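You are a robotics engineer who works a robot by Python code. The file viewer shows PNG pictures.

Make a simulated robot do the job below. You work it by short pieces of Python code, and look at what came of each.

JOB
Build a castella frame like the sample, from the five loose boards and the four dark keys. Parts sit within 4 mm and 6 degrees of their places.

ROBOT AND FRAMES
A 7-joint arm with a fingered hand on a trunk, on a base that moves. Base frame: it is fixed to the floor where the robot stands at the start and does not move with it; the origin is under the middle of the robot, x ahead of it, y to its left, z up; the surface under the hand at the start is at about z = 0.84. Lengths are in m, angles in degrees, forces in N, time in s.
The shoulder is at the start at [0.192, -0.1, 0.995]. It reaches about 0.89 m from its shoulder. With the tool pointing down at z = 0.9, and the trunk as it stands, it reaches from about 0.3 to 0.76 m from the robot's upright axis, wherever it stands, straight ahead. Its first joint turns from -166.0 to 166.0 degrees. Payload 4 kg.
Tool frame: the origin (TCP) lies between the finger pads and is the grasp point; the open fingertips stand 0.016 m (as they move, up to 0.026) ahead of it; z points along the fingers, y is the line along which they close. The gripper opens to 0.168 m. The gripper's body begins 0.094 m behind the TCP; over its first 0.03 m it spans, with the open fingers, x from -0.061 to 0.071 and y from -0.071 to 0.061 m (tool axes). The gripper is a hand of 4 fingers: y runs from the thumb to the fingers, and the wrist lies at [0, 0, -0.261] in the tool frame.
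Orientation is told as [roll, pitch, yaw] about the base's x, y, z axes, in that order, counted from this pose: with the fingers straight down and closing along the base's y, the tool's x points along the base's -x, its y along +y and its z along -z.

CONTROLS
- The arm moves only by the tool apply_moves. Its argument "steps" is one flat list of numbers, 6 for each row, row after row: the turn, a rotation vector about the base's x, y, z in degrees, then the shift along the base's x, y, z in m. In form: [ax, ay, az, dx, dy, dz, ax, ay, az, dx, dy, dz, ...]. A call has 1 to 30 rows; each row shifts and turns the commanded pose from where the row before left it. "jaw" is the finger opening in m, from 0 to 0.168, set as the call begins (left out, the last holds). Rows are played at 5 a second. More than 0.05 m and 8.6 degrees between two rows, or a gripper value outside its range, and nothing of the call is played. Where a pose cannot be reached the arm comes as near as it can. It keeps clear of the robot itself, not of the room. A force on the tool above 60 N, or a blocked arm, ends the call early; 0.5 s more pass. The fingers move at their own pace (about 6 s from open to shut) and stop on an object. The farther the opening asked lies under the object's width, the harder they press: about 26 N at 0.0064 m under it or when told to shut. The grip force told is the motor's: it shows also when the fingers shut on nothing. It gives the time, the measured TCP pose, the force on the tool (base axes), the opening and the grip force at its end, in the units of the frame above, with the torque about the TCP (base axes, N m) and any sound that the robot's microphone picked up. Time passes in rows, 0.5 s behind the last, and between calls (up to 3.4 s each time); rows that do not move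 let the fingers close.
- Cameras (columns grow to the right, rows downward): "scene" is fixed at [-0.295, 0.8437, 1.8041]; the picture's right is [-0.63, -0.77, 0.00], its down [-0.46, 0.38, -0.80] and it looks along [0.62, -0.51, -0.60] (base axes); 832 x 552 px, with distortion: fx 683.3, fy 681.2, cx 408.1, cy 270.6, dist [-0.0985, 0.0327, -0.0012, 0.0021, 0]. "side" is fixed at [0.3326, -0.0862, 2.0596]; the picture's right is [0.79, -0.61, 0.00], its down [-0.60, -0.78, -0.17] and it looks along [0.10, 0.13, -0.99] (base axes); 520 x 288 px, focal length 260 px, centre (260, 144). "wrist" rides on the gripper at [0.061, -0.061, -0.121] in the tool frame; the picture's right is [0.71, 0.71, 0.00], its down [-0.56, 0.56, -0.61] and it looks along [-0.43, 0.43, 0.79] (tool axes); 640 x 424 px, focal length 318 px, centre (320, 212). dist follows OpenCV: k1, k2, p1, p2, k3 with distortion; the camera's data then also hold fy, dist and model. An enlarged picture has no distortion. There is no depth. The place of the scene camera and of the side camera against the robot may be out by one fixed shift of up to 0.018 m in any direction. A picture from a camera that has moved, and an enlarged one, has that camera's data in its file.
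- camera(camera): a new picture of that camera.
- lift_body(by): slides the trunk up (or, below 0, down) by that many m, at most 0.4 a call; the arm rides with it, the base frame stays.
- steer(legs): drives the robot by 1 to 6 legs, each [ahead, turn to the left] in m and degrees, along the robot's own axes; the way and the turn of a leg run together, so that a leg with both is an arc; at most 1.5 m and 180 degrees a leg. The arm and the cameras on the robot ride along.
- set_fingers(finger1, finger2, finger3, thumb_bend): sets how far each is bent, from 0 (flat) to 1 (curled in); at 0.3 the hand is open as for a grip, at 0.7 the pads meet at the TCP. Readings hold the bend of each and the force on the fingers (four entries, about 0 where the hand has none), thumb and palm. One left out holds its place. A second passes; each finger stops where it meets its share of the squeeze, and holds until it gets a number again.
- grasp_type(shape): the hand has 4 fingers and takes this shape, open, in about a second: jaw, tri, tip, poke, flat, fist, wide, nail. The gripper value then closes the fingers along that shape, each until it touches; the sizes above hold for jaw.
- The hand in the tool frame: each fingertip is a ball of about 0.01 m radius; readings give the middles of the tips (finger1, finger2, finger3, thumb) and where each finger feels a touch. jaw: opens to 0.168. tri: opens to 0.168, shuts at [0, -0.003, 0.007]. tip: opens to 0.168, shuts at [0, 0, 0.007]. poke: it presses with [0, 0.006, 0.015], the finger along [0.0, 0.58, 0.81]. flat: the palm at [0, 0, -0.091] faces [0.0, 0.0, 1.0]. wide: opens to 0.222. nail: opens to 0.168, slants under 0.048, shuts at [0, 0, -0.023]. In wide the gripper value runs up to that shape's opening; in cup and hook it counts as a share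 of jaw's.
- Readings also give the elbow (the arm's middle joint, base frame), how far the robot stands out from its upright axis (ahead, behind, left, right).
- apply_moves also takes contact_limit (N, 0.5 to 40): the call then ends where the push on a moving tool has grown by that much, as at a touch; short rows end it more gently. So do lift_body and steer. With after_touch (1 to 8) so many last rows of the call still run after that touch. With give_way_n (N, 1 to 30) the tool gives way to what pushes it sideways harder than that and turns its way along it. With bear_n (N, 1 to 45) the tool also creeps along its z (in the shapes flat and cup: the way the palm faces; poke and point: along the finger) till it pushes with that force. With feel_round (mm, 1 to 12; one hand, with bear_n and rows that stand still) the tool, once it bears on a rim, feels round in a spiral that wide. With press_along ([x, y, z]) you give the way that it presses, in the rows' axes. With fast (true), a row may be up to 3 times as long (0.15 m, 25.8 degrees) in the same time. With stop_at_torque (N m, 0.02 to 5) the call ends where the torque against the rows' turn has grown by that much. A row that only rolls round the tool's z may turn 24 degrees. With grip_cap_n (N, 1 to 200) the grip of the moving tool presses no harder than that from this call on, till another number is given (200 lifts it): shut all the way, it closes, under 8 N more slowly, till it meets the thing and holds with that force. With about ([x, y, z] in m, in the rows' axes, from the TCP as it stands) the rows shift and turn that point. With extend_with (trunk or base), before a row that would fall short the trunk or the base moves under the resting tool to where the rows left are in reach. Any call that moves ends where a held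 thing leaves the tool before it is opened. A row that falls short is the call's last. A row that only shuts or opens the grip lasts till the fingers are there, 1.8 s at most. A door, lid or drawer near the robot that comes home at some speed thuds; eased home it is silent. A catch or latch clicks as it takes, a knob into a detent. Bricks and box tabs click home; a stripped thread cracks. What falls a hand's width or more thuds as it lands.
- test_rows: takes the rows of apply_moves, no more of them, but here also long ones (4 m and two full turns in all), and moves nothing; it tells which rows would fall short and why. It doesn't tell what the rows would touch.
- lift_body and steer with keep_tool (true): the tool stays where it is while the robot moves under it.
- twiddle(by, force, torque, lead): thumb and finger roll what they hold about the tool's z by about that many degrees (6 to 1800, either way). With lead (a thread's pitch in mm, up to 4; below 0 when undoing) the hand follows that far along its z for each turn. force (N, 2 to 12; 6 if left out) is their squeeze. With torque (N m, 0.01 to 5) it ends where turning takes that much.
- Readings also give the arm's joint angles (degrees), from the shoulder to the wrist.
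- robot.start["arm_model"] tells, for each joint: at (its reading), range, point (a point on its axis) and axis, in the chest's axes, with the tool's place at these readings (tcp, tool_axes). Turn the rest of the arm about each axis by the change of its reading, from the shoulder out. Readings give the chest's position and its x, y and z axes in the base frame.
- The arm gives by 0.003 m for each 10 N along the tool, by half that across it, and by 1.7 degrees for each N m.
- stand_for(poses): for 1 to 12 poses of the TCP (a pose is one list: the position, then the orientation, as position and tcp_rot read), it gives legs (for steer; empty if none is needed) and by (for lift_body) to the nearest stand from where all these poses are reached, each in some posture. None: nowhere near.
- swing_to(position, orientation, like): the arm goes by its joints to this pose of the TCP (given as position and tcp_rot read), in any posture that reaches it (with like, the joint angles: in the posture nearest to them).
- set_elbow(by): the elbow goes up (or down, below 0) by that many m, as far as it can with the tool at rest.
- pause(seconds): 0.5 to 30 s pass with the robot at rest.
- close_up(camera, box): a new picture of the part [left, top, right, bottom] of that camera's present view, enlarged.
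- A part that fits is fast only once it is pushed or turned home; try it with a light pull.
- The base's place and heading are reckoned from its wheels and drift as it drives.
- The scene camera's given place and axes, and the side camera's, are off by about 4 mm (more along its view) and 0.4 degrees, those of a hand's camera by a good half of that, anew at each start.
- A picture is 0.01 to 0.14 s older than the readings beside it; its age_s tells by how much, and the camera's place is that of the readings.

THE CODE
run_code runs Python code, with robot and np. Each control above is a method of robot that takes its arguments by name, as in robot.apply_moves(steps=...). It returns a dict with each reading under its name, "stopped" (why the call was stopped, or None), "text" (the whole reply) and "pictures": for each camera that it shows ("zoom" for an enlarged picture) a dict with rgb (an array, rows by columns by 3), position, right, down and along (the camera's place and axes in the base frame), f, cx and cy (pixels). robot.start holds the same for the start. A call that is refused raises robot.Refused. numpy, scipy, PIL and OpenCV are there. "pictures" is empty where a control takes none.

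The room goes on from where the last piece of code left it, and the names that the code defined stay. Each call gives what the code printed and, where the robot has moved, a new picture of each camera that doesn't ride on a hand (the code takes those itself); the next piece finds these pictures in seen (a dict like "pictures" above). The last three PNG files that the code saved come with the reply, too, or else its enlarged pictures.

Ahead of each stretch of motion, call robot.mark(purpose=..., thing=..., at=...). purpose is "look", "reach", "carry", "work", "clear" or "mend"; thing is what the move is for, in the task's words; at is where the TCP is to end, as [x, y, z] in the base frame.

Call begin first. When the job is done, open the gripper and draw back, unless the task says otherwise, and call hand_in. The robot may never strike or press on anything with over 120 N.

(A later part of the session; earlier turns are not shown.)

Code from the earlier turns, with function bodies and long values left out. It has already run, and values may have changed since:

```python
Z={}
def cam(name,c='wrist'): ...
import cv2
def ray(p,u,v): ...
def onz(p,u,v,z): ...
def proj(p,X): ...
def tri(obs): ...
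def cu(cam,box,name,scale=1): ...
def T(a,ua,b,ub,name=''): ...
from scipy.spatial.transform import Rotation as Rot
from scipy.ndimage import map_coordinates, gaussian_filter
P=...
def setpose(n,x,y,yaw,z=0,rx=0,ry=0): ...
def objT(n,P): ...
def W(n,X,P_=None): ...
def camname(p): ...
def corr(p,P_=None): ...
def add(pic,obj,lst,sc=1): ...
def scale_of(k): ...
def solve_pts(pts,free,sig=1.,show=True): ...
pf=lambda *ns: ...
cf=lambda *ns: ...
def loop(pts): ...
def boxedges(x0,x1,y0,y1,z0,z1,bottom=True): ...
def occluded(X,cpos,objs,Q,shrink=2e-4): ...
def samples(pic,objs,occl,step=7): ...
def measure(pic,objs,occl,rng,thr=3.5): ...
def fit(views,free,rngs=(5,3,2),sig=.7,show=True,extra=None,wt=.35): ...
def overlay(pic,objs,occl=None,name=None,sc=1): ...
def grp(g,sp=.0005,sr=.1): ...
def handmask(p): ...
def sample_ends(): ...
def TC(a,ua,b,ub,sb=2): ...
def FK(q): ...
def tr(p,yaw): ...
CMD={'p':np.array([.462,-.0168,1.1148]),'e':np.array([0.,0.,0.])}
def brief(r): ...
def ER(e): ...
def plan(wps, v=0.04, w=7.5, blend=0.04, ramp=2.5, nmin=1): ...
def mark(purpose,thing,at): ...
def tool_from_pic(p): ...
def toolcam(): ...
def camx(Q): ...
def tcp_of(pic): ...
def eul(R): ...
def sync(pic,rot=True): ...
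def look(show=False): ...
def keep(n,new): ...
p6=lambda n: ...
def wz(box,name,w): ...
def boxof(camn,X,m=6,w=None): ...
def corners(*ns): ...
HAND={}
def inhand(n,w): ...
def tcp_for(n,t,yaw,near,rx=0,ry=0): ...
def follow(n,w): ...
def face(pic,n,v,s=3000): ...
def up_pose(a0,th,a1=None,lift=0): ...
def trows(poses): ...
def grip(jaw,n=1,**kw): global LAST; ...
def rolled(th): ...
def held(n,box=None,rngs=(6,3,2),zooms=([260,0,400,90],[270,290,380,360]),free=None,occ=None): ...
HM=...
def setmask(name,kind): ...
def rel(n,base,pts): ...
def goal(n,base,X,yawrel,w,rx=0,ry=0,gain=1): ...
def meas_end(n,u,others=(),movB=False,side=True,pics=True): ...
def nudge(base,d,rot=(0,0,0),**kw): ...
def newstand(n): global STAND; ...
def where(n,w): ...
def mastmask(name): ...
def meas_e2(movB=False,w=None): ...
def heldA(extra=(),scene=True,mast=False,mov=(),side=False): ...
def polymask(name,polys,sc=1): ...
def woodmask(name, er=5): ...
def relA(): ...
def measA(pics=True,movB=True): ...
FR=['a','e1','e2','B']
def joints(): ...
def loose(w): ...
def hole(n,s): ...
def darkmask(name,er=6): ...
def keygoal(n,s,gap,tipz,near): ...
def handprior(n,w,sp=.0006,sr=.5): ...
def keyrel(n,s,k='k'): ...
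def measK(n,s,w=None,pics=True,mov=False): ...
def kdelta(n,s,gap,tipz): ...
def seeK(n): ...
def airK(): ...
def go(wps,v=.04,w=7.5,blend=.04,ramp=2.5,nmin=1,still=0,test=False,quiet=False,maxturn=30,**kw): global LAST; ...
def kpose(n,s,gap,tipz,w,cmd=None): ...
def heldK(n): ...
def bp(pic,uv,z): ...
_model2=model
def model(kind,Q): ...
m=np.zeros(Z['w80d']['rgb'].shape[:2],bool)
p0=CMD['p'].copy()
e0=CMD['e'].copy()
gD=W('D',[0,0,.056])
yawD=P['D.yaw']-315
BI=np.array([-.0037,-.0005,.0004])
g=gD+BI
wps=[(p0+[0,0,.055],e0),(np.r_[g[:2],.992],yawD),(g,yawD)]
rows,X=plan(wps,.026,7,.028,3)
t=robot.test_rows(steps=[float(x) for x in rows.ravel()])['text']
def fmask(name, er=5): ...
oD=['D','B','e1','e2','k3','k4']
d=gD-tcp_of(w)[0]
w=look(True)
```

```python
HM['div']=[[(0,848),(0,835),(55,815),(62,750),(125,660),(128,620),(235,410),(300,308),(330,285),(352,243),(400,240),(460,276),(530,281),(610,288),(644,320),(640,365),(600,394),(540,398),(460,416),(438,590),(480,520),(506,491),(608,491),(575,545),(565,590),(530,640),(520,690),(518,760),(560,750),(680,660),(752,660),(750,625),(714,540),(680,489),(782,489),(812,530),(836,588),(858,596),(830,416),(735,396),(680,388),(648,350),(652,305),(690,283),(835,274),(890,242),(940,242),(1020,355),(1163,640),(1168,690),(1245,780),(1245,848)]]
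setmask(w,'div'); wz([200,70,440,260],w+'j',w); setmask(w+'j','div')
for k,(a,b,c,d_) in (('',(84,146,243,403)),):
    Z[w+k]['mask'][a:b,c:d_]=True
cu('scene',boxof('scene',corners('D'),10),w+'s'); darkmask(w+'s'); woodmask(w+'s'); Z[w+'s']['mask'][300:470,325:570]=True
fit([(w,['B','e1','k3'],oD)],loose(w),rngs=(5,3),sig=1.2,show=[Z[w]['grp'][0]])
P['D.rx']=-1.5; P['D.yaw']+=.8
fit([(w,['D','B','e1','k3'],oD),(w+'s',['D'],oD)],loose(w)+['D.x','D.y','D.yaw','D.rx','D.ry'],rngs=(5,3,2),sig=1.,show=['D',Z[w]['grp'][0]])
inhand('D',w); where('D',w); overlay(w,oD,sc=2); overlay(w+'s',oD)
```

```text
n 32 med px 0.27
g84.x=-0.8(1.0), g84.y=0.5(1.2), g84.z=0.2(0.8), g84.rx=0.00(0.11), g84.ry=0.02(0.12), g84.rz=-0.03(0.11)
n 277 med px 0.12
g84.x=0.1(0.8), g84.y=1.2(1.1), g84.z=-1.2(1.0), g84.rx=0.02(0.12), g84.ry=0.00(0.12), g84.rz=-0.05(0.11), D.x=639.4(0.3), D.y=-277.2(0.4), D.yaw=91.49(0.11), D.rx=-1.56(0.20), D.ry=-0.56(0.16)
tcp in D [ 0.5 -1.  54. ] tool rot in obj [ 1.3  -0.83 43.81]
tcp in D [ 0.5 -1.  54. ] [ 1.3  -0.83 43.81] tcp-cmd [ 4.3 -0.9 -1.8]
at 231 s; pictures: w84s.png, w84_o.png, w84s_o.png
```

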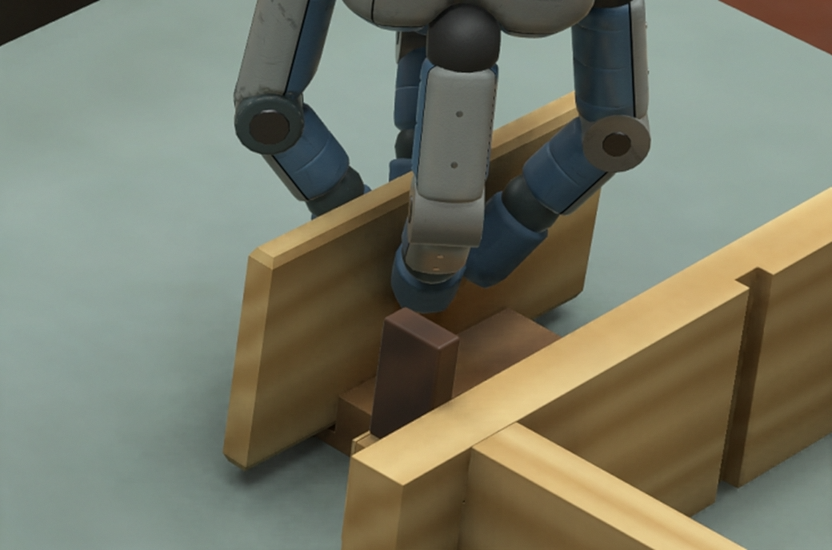

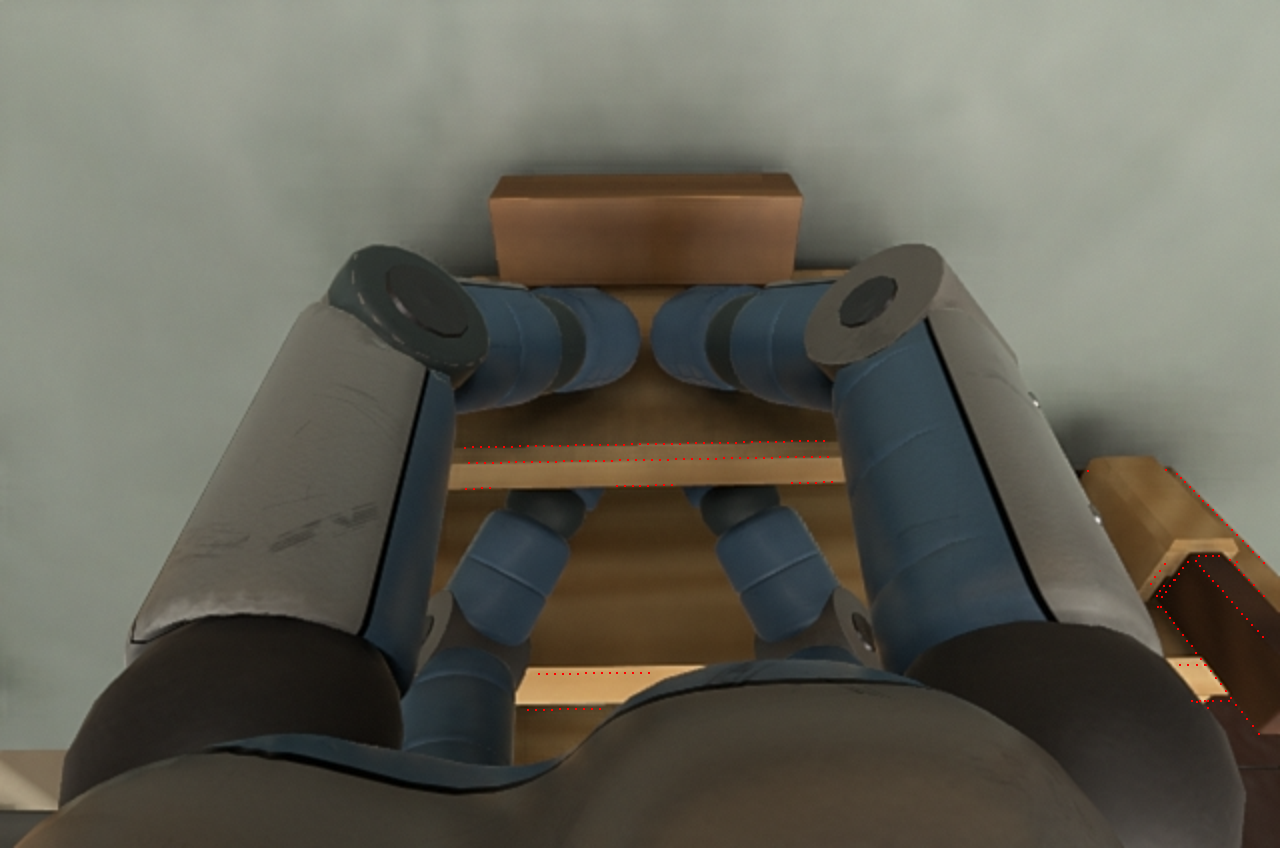

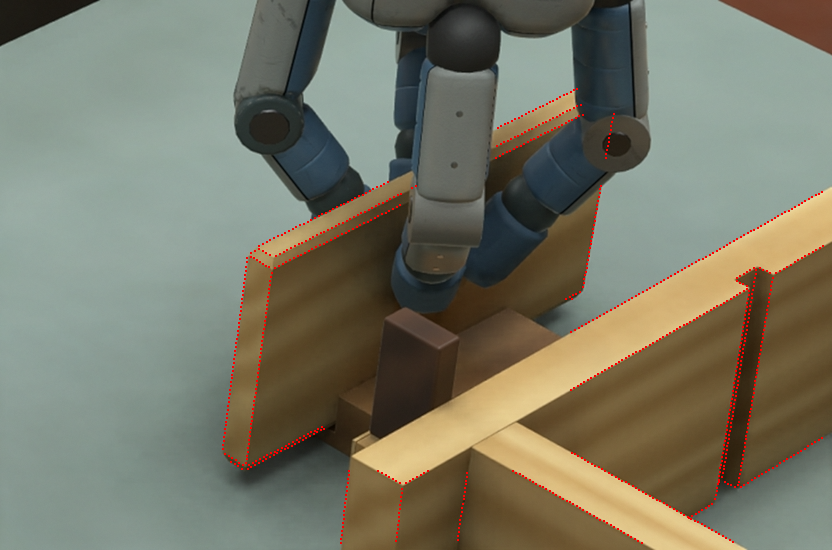

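```python
def slot():
    ga=W('a',[0,0,0]); gb=W('B',[0,0,0]); c=(ga+gb)/2; return c,np.degrees(np.arctan2(*(gb-ga)[[1,0]]))
cS,yS=slot(); print(cS,yS)
mark('carry','divider board',cS+[0,0,.055])
r=go([(CMD['p']+[0,0,.112],CMD['e'])],v=.016,ramp=5)
def measD(pics=True,sp=.001,sr=1.):
    w=look(); follow('D',w); oF=FR+['k1','k2','k3','k4','D']
    wz([200,70,440,260],w+'j',w); wz([0,0,330,220],w+'l',w); wz([310,0,640,220],w+'r',w)
    for k in('','j','l','r'): setmask(w+k,'div')
    cu('scene',boxof('scene',corners('D'),10),w+'s'); darkmask(w+'s'); woodmask(w+'s'); g=loose(w)
    fit([(w,FR,oF)],g,rngs=(6,3),sig=1.5,show=False); follow('D',w)
    V=[(w+k,FR+['D'],oF) for k in('','j','l','r','s')]
    fit(V,g+p6('D'),rngs=(7,4,2),sig=1.,extra=handprior('D',w,sp,sr),show=['D',Z[w]['grp'][0]])
    inhand('D',w); print('tcp-cmd',np.round((tcp_of(w)[0]-CMD['p'])*1000,1))
    if pics: overlay(w,oF,sc=2); overlay(w+'j',oF,sc=2); overlay(w+'s',oF)
    return w
w=measD(sp=.0015,sr=1.5)
```

```text
[ 0.4608 -0.317   0.8394] 2.257571195931667
t 233.3 stop None pos [0.6371, -0.2765, 1.0135] rot [-0.2, 0.0, 135.5] F [0.5, 0.3, -0.4] T [0.01, 0.01, 0.0] gap 0.0182 grip 11.3
  cmd [ 0.6346 -0.2763  1.0135] [   0.        0.     -224.4538] q [72.4, -49.2, 31.5, 72.1, -0.7, 76.3, 111.9] base [0.1057, 0.0571, -0.4] chest [0.1084, 0.0601, 1.1037]
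  tips [[0.0167, 0.0004, 0.0056], [0.0005, 0.0182, 0.0059], [-0.018, 0.0006, 0.0046], [0.0001, -0.0152, 0.0042]] ff [8.5, 9.5, 8.4, 0.0, 9.4, 0.1]
   {'touch': [[0.0111, 0.006, 0.0061], [0.0051, 0.0129, 0.0064], [-0.0137, -0.0053, 0.0051], [-0.0051, -0.0095, 0.0059]], "joints allow a turn about the tool's z of": [60.0, -280.0]}
w85 tcp [ 0.638  -0.277   1.0148] [  -0.24    0.02 -224.56] minus cmd [ 3.5 -0.7  1.4]
n 819 med px 0.14
g85.x=0.2(0.6), g85.y=0.8(0.7), g85.z=-1.7(0.5), g85.rx=0.02(0.10), g85.ry=0.02(0.09), g85.rz=0.00(0.09), D.x=638.9(0.3), D.y=-275.2(0.5), D.z=119.3(0.3), D.yaw=91.55(0.08), D.rx=-2.06(0.12), D.ry=-0.61(0.10)
tcp in D [-0.4 -1.2 54.3] tool rot in obj [ 1.66 -0.99 43.89]
tcp-cmd [ 3.6  0.1 -0.3]
at 233 s; pictures: scene, side, w85_o.png, w85j_o.png, w85s_o.png
```

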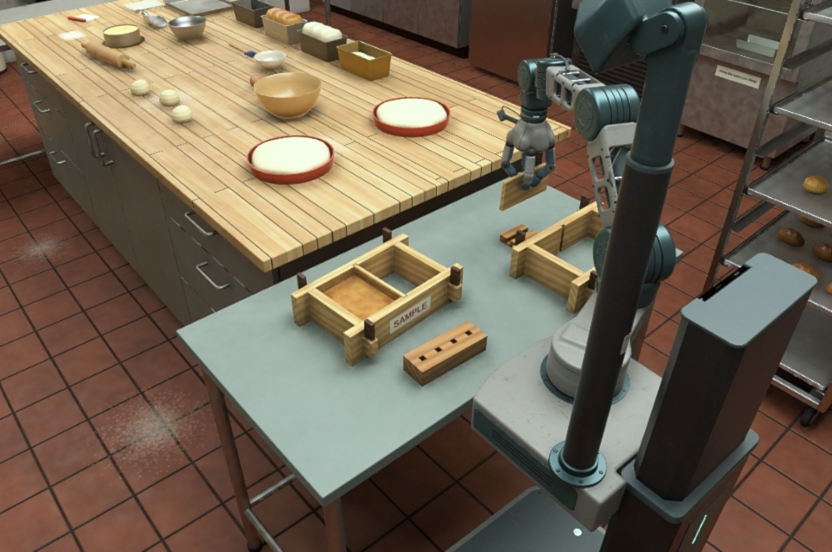

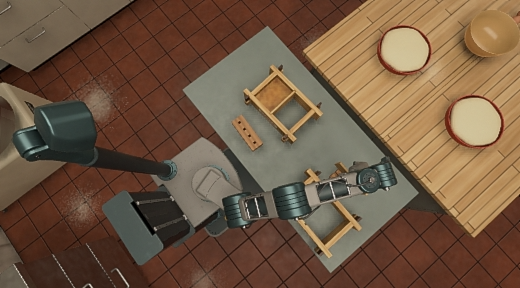

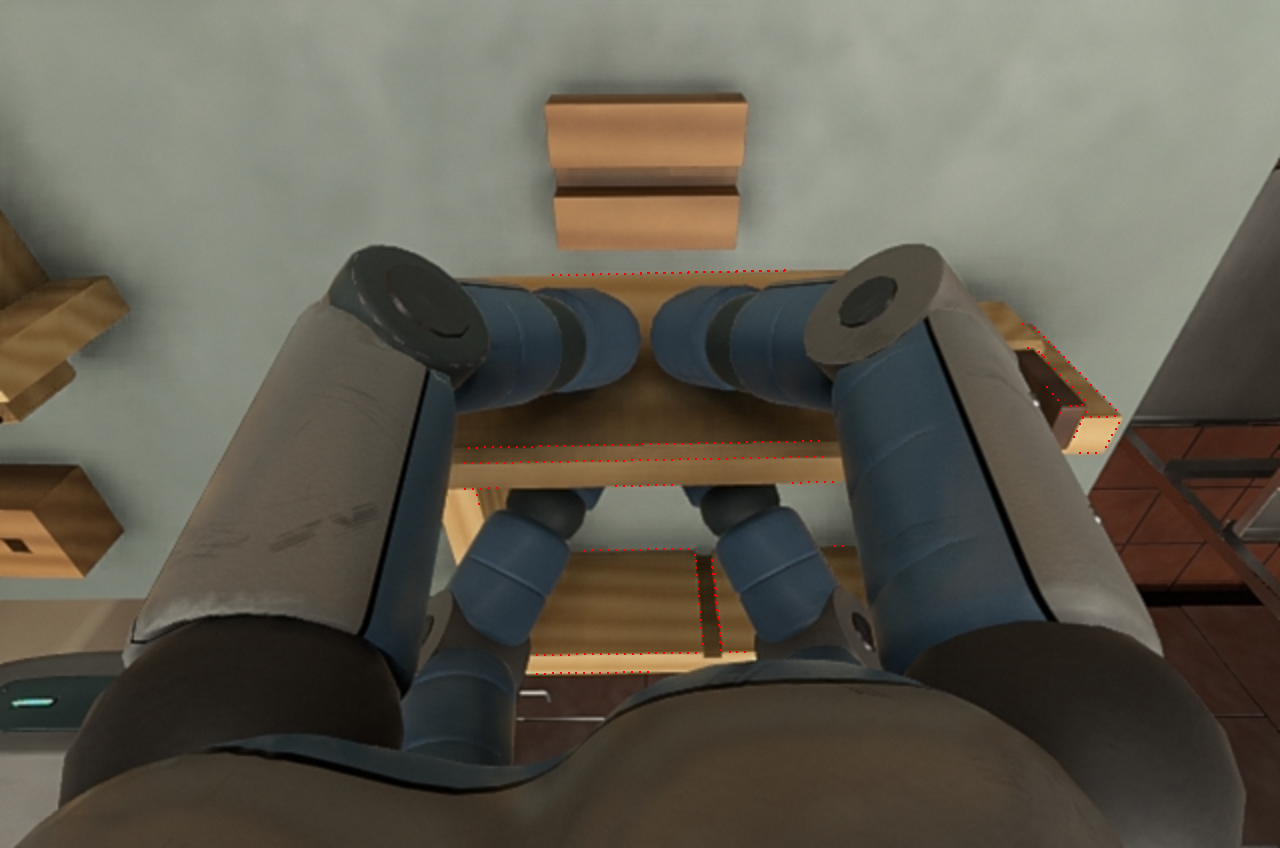

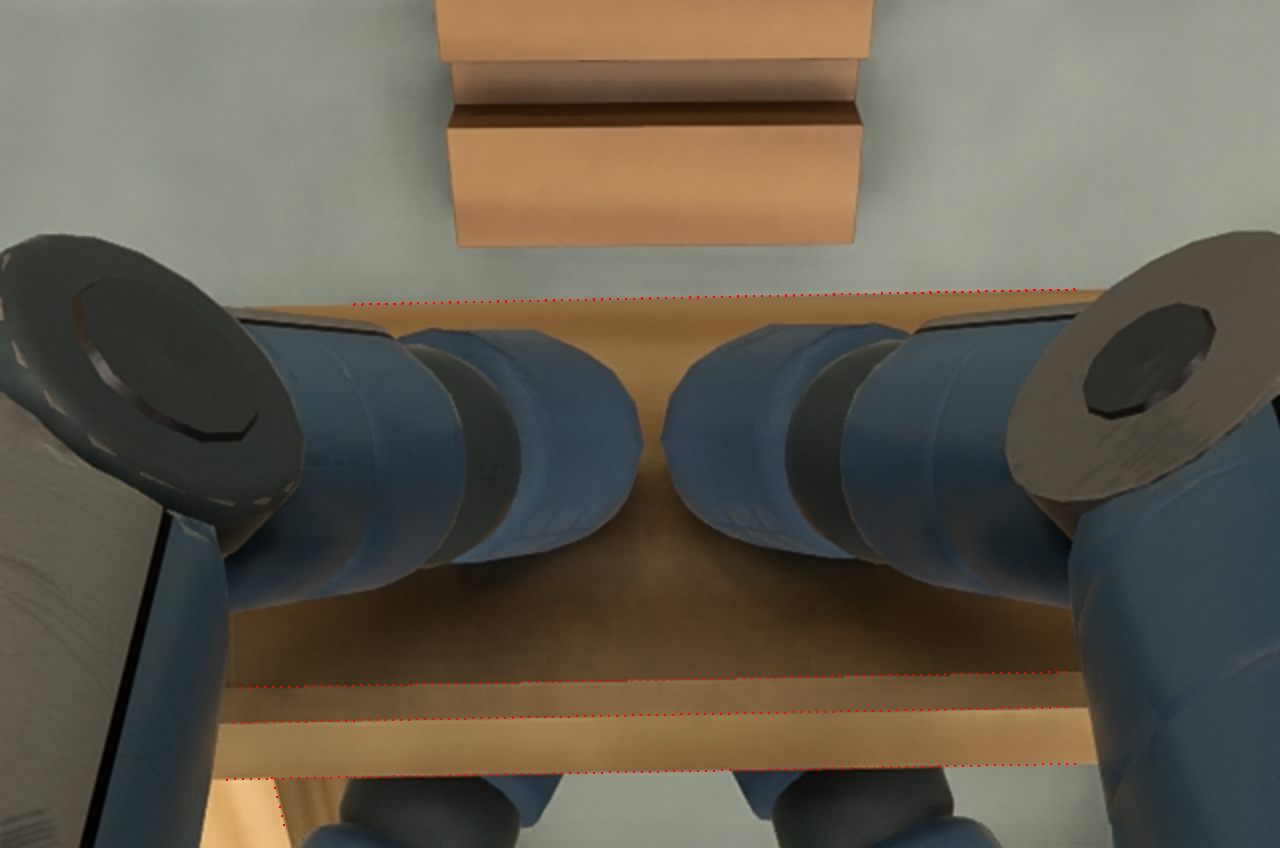

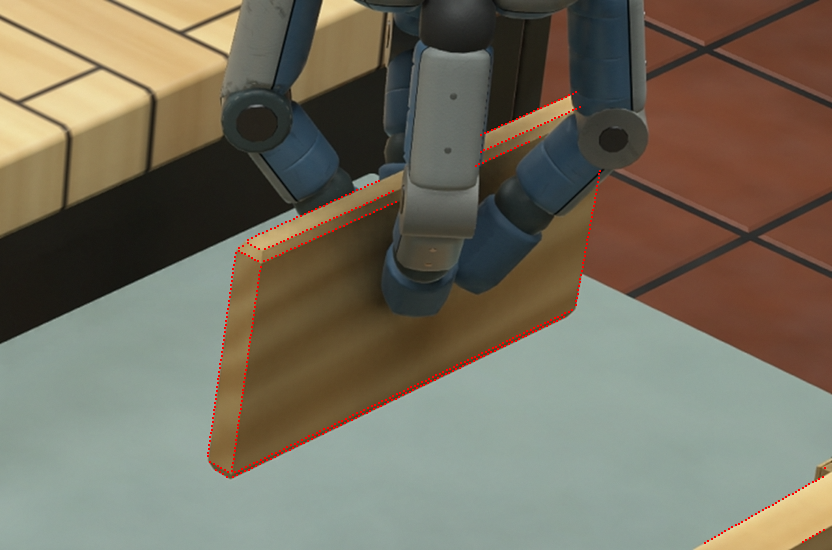

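```python
def dgoal(z,near=-134): 
    c,y=slot(); return tcp_for('D',c+[0,0,z],y+180,near)
def drel():
    c,y=slot(); R=ER([0,0,y]).as_matrix(); out=[]
    for z in(0,.08):
        out.append([(W('D',[s*.08,0,z])-c)@R-[-s*.08,0,0] for s in(1,-1)])
    out=np.array(out)*1000; e=Rot.from_matrix(ER([0,0,y+180]).as_matrix().T@objT('D',P)[0]).as_euler('xyz',degrees=True)
    print('along/side/z  bottom near,far',np.round(out[0],1).tolist(),' top near,far',np.round(out[1],1).tolist(),'rot',np.round(e,2)); return out
ph,eh=dgoal(.087); ph=ph+[-.0036,.0005,.0003]; print(ph,eh)
wps=[(np.array([ph[0]+.02,ph[1]+.005,1.012]),eh+[0,0,-6]),(ph,eh)]
rows,X=plan(wps,.022,6.5,.025,3.5)
t=robot.test_rows(steps=[float(x) for x in rows.ravel()])['text']; print(len(rows),t)
assert t.startswith('every row is in reach')
r=go(wps,v=.022,w=6.5,ramp=3.5,blend=.025,maxturn=95)
w=measD(); drel()
```

```text
[ 0.4575 -0.3153  0.9811] [   1.6647   -0.9929 -133.8516]
18 every row is in reach
fingertips at the last pose, as now bent (base frame): [[0.471, -0.306, 0.975], [0.473, -0.33, 0.976], [0.446, -0.331, 0.977], [0.449, -0.307, 0.976]]
t 237.4 stop None pos [0.4575, -0.3167, 0.9818] rot [1.6, -0.8, -134.1] F [-0.2, -0.2, -1.1] T [-0.04, 0.01, 0.04] gap 0.0175 grip 11.0
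  cmd [ 0.4575 -0.3153  0.9811] [   1.6647   -0.9929 -133.8516] q [100.0, -67.5, 16.1, 101.6, 2.1, 60.8, 9.7] base [0.1057, 0.0571, -0.4] chest [0.1084, 0.06, 1.1034]
  tips [[0.0167, 0.0004, 0.0056], [0.0005, 0.0182, 0.0059], [-0.018, 0.0006, 0.0046], [-0.0002, -0.0157, 0.0058]] ff [8.6, 9.5, 8.1, 0.0, 9.0, 0.1]
   {'touch': [[0.0114, 0.0049, 0.0055], [0.005, 0.0128, 0.0059], [-0.0139, -0.0047, 0.0052], [-0.005, -0.0104, 0.0058]], "joints allow a turn about the tool's z of": [160.0, -180.0]}
w86 tcp [ 0.4598 -0.3163  0.9821] [   1.56   -0.68 -134.2 ] minus cmd [ 2.3 -0.9  1. ]
n 1529 med px 0.19
g86.x=0.9(0.3), g86.y=-0.1(0.3), g86.z=-1.1(0.1), g86.rx=0.00(0.08), g86.ry=0.04(0.07), g86.rz=0.04(0.05), D.x=461.8(0.3), D.y=-317.7(0.2), D.z=86.8(0.3), D.yaw=-178.10(0.23), D.rx=0.03(0.13), D.ry=0.33(0.23)
tcp in D [ 0.8 -1.3 54.6] tool rot in obj [ 1.27 -0.92 43.95]
tcp-cmd [ 3.2 -1.1 -0.2]
along/side/z  bottom near,far [[1.1, -0.2, 86.3], [1.0, -1.2, 87.3]]  top near,far [[0.6, -0.1, 166.3], [0.6, -1.2, 167.3]] rot [ 0.03  0.33 -0.36]
at 237 s; pictures: scene, side, w86_o.png, w86j_o.png, w86s_o.png
```

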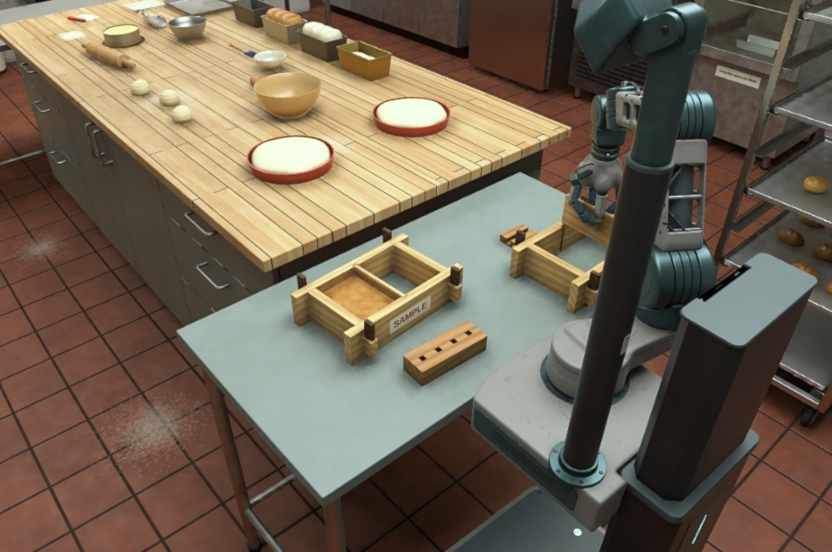

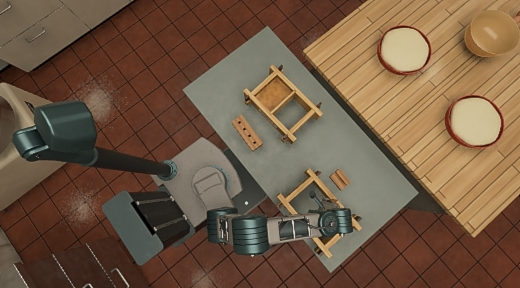

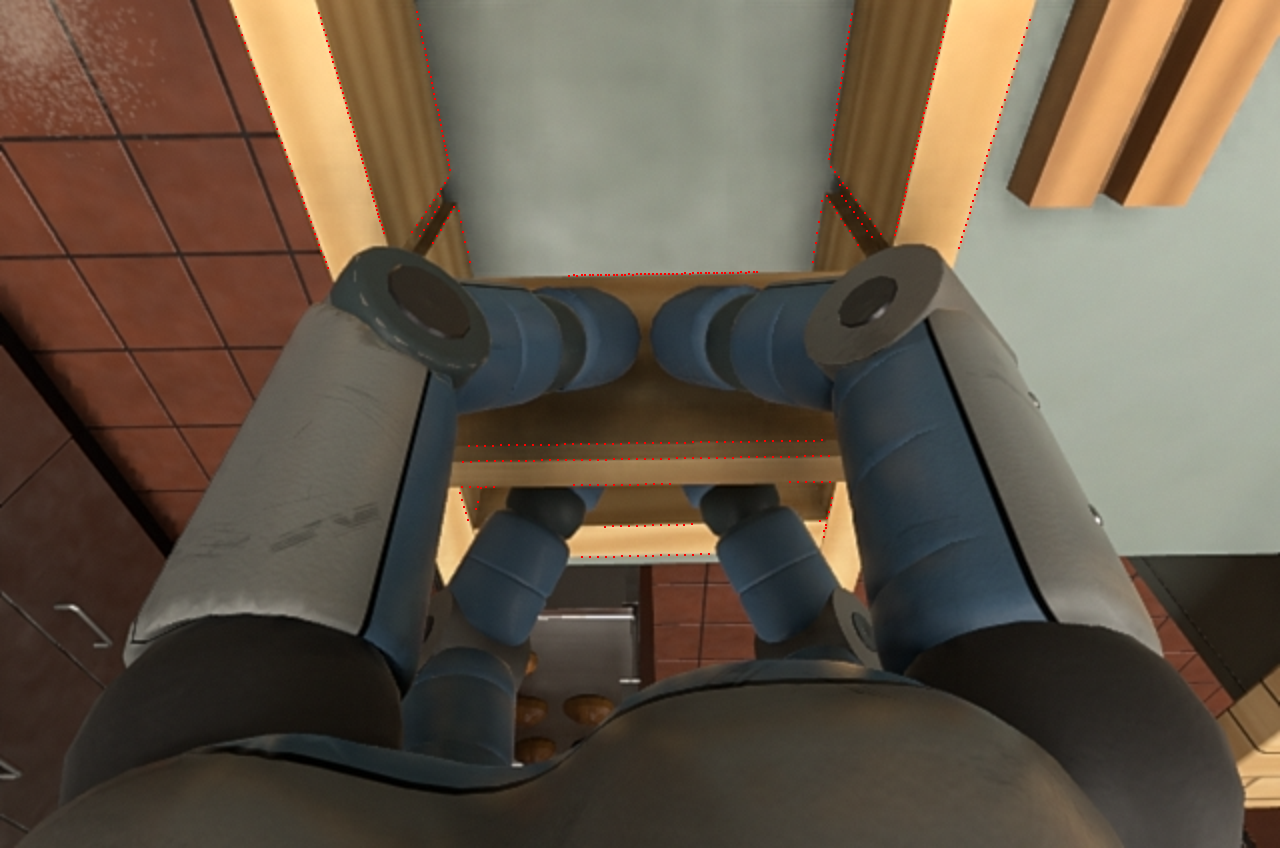

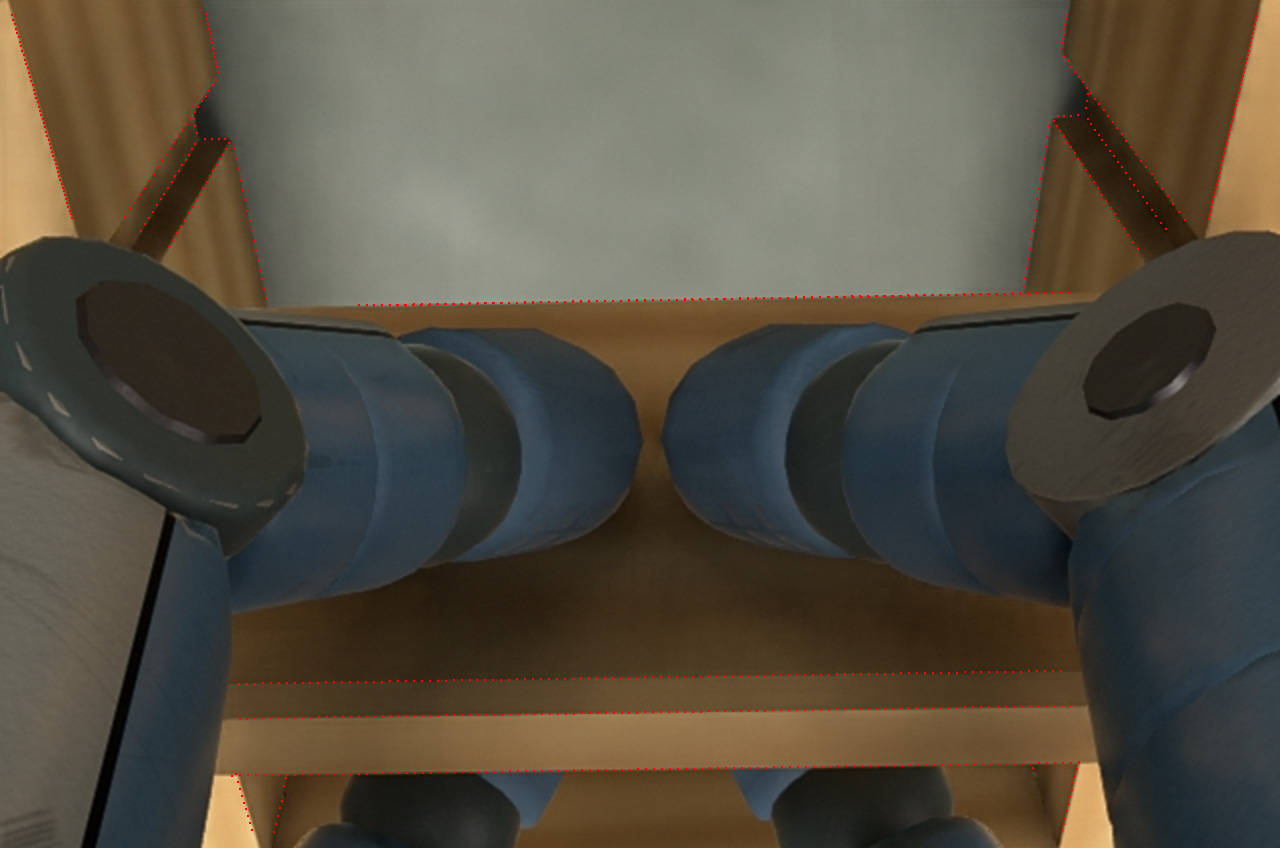

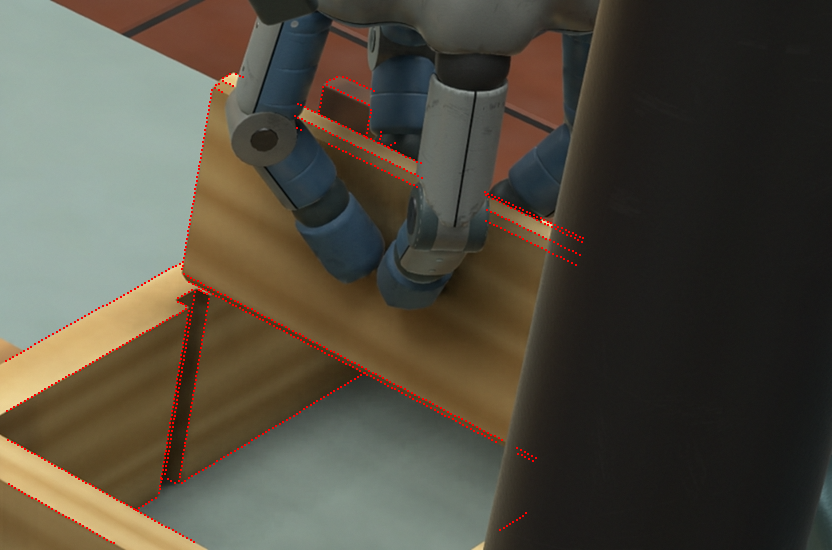

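```python
oF=FR+['k1','k2','k3','k4','D']
cu('scene',boxof('scene',[W('B',[0,0,.17]),W('B',[0,0,0])],4),w+'g'); darkmask(w+'g'); woodmask(w+'g')
cu('scene',boxof('scene',corners('a','B'),6),w+'f'); darkmask(w+'f'); woodmask(w+'f')
for k in 'sgf':
    im=gaussian_filter(Z[w+k]['rgb'].astype(float),(1.5,1.5,0)); Z[w+k]['mask']|=cv2.dilate(cv2.morphologyEx((im[...,0]<48).astype(np.uint8),cv2.MORPH_OPEN,np.ones((25,25),np.uint8)),np.ones((61,61),np.uint8))>0
V=[(w+k,FR+['D'],oF) for k in('','j','l','r','s','g','f')]
fit(V,loose(w)+p6('D')+sum([pf(n) for n in FR],[]),rngs=(4,3,2),sig=1.,extra=handprior('D',w,.001,1.),show=FR+['D'])
joints(); inhand('D',w); drel(); overlay(w+'g',oF); overlay(w+'f',oF)
```

```text
n 2431 med px 0.1
D.x=461.8(0.3), D.y=-317.5(0.4), D.z=86.9(0.3), D.yaw=-178.18(0.22), D.rx=-0.04(0.13), D.ry=0.29(0.20), a.x=375.8(0.3), a.y=-320.0(0.3), a.yaw=-87.55(0.11), e1.x=456.1(0.4), e1.y=-191.9(0.2), e1.yaw=2.15(0.19), e2.x=465.7(1.1), e2.y=-440.6(0.7), e2.yaw=1.79(0.75), B.x=545.8(0.1), B.y=-313.7(0.1), B.yaw=92.38(0.05)
e1 gap at B -0.4 u 125.2, gap at A 0.7 u -125.0
e2 gap at B 0.4 u -124.3, gap at A -0.4 u 123.5
tcp in D [ 0.8 -1.5 54.9] tool rot in obj [ 1.36 -0.93 43.99]
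along/side/z  bottom near,far [[1.0, -0.2, 86.5], [1.0, -1.1, 87.3]]  top near,far [[0.6, -0.3, 166.5], [0.6, -1.1, 167.3]] rot [-0.04  0.29 -0.29]
at 237 s; pictures: w86f.png, w86g_o.png, w86f_o.png
```

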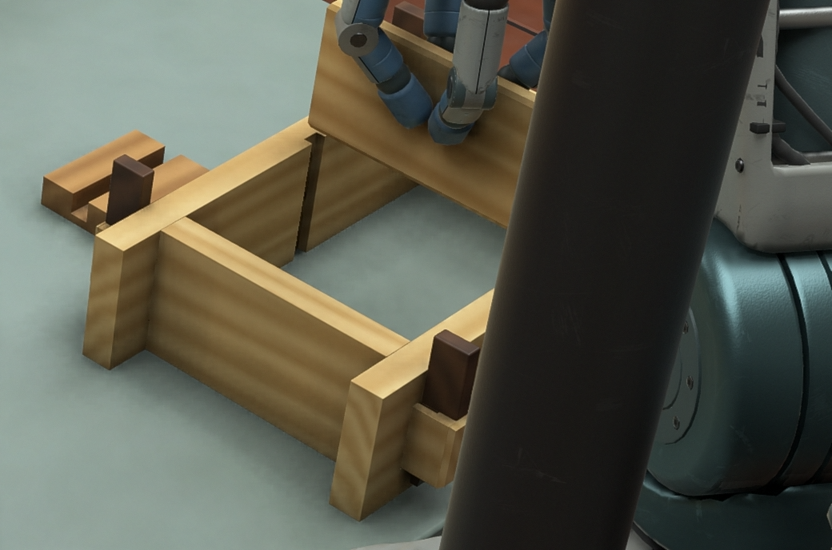

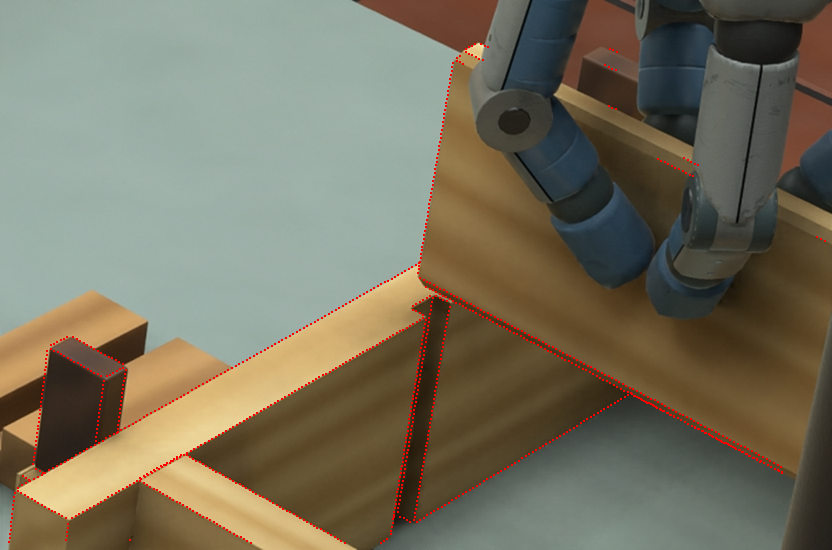

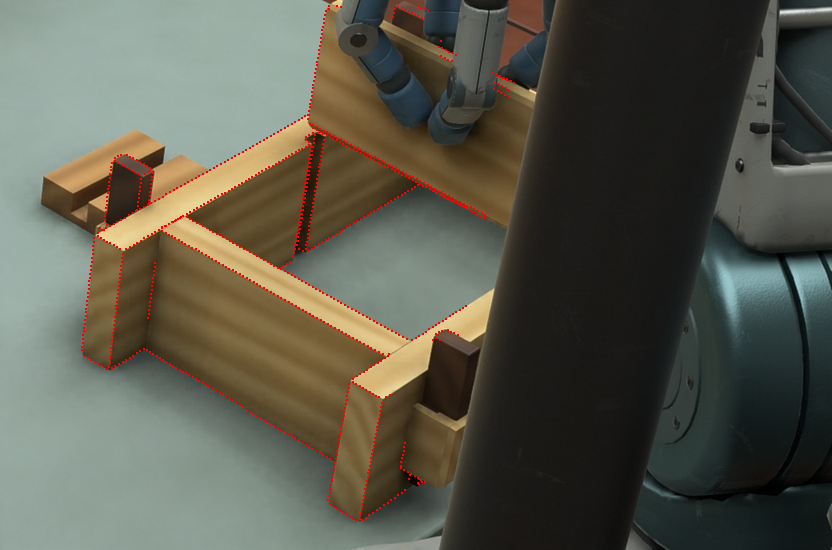

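```python
setpose('e1',.4554,-.1918,2.26); setpose('e2',.4661,-.4422,2.46)
def dpose(z,w,fr=1.):
    p0,e0=CMD['p'],CMD['e']; pg,eg=dgoal(z/1000,e0[2]); a,Rt=tcp_of(w)
    e=(ER(eg)*ER(eul(Rt)).inv()*ER(e0)).as_euler('xyz',degrees=True); e[2]+=360*np.round((e0[2]-e[2])/360)
    assert np.abs(e-e0).max()<3 and np.abs(pg-a)[:2].max()<.005,(e,e0,pg-a)
    return p0+(pg-a)*[fr,fr,1],e0+(e-e0)*fr
wps=[dpose(83,w,.8),dpose(72,w,.8)]; print(CMD,wps)
mark('work','divider board',dgoal(0)[0])
r=go(wps,v=.0025,ramp=1,blend=.002,contact_limit=3,maxturn=2)
w=measD(); drel()
```

```text
{'p': array([ 0.4575, -0.3153,  0.9811]), 'e': array([   1.6647,   -0.9929, -133.8516])} [(array([ 0.4569, -0.3148,  0.9771]), array([   1.5305,   -1.1809, -133.617 ])), (array([ 0.4569, -0.3148,  0.9661]), array([   1.5305,   -1.1809, -133.617 ]))]
t 239.4 stop None pos [0.4591, -0.317, 0.9672] rot [1.6, -1.2, -133.6] F [0.4, 0.4, 0.3] T [0.02, 0.02, 0.01] gap 0.0175 grip 11.0
  cmd [ 0.4569 -0.3148  0.9661] [   1.5305   -1.1809 -133.617 ] q [103.3, -71.8, 19.4, 100.7, 3.0, 58.6, 9.5] base [0.1057, 0.0571, -0.4] chest [0.1097, 0.0603, 1.1031]
  tips [[0.0167, 0.0004, 0.0056], [0.0005, 0.0182, 0.0059], [-0.018, 0.0006, 0.0046], [-0.0002, -0.0157, 0.0058]] ff [8.5, 9.7, 8.0, 0.0, 9.5, 0.1]
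   {'touch': [[0.0115, 0.0049, 0.006], [0.005, 0.0128, 0.0062], [-0.0132, -0.0053, 0.0052], [-0.005, -0.0102, 0.0053]], "joints allow a turn about the tool's z of": [160.0, -180.0]}
w87 tcp [ 0.4599 -0.3166  0.9653] [   1.5    -1.28 -133.76] minus cmd [ 3.  -1.8 -0.8]
n 1528 med px 0.13
g87.x=0.6(0.3), g87.y=0.8(0.3), g87.z=-0.3(0.1), g87.rx=0.01(0.08), g87.ry=-0.03(0.07), g87.rz=0.02(0.05), D.x=461.2(0.3), D.y=-317.4(0.2), D.z=70.8(0.3), D.yaw=-177.80(0.23), D.rx=0.14(0.13), D.ry=-0.08(0.23)
tcp in D [ 0.6 -1.4 54.8] tool rot in obj [ 1.48 -1.09 44.06]
tcp-cmd [ 3.7 -1.1 -1.1]
along/side/z  bottom near,far [[0.4, -0.7, 70.9], [0.4, -0.4, 70.7]]  top near,far [[0.5, -0.5, 150.9], [0.5, -0.3, 150.7]] rot [ 0.14 -0.08  0.08]
at 239 s; pictures: scene, side, w87_o.png, w87j_o.png, w87s_o.png
```

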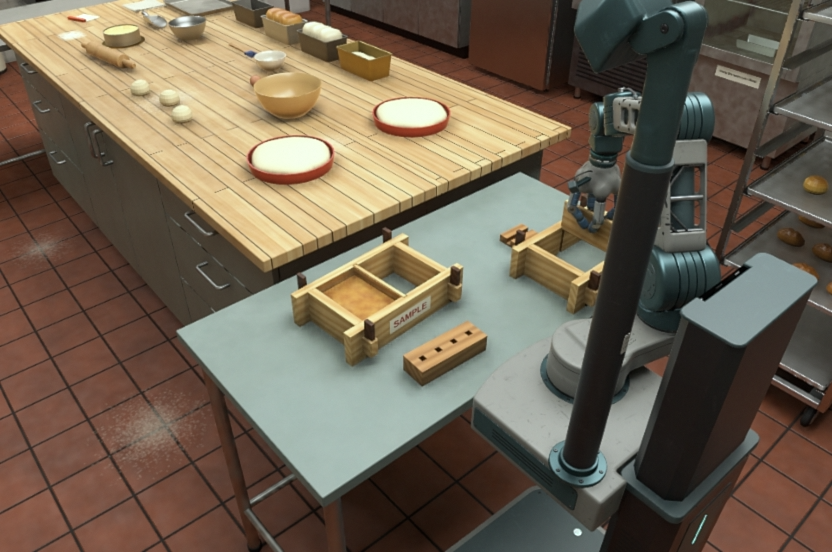

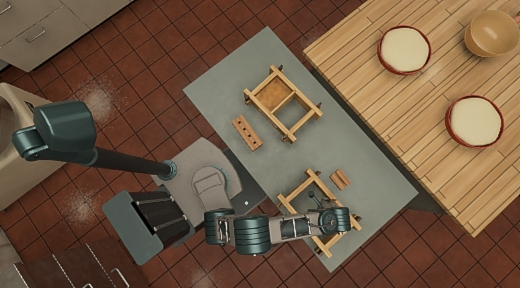

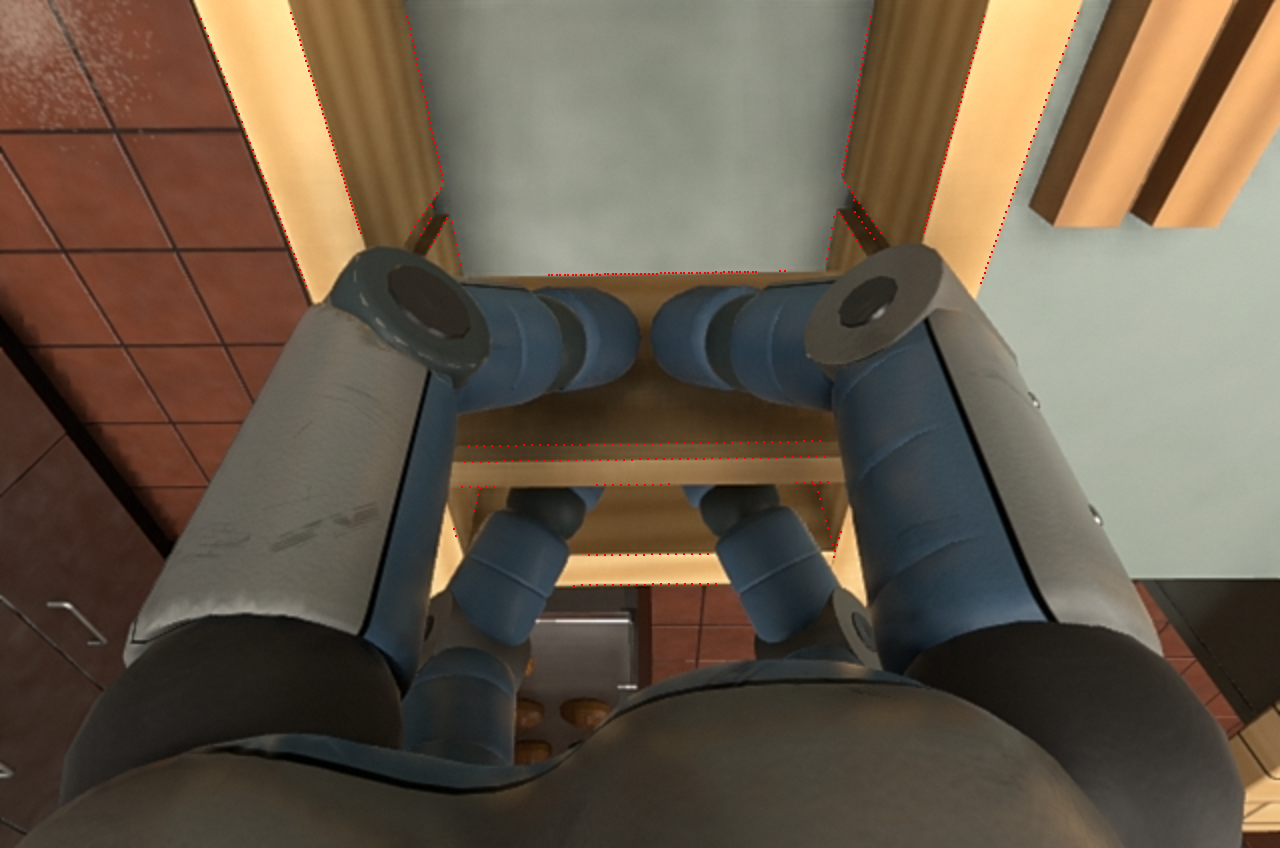

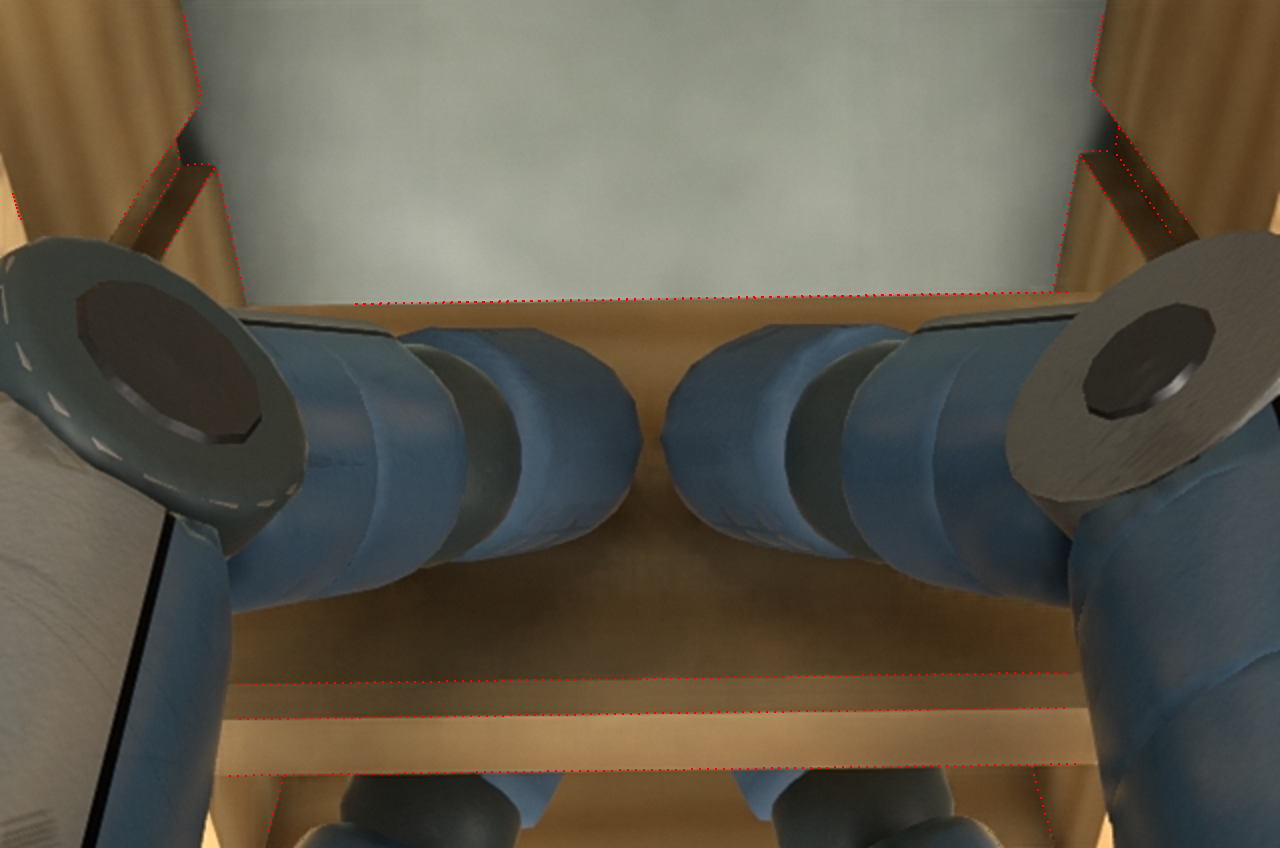

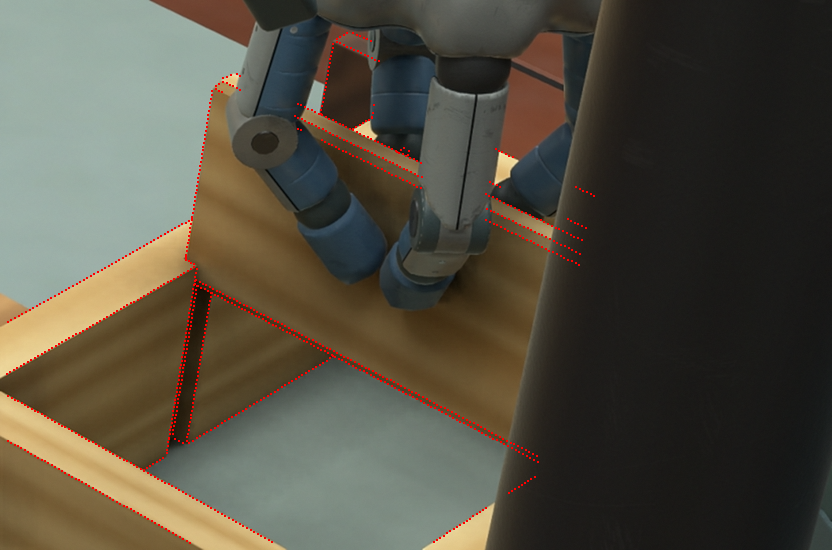

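```python
p0=CMD['p'].copy(); e0=CMD['e'].copy()
c=np.array([-.0003,.0004,0])
r=go([(p0+c+[0,0,-.012],e0),(p0+c+[0,0,-.0725],e0)],v=.005,ramp=2,blend=.004,contact_limit=6,maxturn=1)
w=measD(); drel()
```

```text
t 243.6 stop stopped in row 17: the force on the tool changed by as much as was asked; the commanded pose now lies on the row's line, as far along as the tool got pos [0.4589, -0.3143, 0.8954] rot [1.6, -1.2, -133.6] F [0.2, -0.8, 1.3] T [-0.04, 0.03, 0.03] gap 0.0182 grip 11.3
  cmd [ 0.4589 -0.3143  0.8954] [   1.6   -1.2 -133.6] q [103.1, -71.6, 26.6, 105.6, 2.3, 46.4, 10.4] base [0.1057, 0.0571, -0.4] chest [0.1095, 0.0604, 1.1031]
  tips [[0.016, -0.0004, 0.0053], [0.0005, 0.0182, 0.0059], [-0.018, 0.0006, 0.0046], [-0.0002, -0.0157, 0.0058]] ff [9.7, 10.6, 8.7, 0.0, 9.7, 0.1]
   {'touch': [[0.0113, 0.0052, 0.0059], [0.0048, 0.0125, 0.0063], [-0.0129, -0.0053, 0.0046], [-0.0051, -0.0101, 0.0057]], "joints allow a turn about the tool's z of": [160.0, -180.0], 'stopped in row 17': "the force on the tool changed by as much as was asked; the commanded pose now lies on the row's line, as far along as the tool got"}
w88 tcp [ 0.4601 -0.3153  0.8946] [   1.61   -1.23 -133.71] minus cmd [ 1.2 -1.  -0.8]
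n 2032 med px 0.09
g88.x=0.5(0.2), g88.y=0.1(0.3), g88.z=-0.6(0.1), g88.rx=-0.01(0.06), g88.ry=0.04(0.06), g88.rz=0.02(0.06), D.x=461.2(0.7), D.y=-316.8(0.5), D.z=-0.2(0.5), D.yaw=-177.87(0.27), D.rx=0.04(0.16), D.ry=-0.20(0.28)
tcp in D [ 0.8 -1.6 54.8] tool rot in obj [ 1.7  -1.1  44.18]
tcp-cmd [ 1.6 -0.9 -1.3]
along/side/z  bottom near,far [[0.4, 0.1, 0.1], [0.4, 0.1, -0.4]]  top near,far [[0.6, 0.1, 80.1], [0.6, 0.2, 79.6]] rot [ 0.04 -0.2   0.01]
at 244 s; pictures: scene, side, w88_o.png, w88j_o.png, w88s_o.png
```

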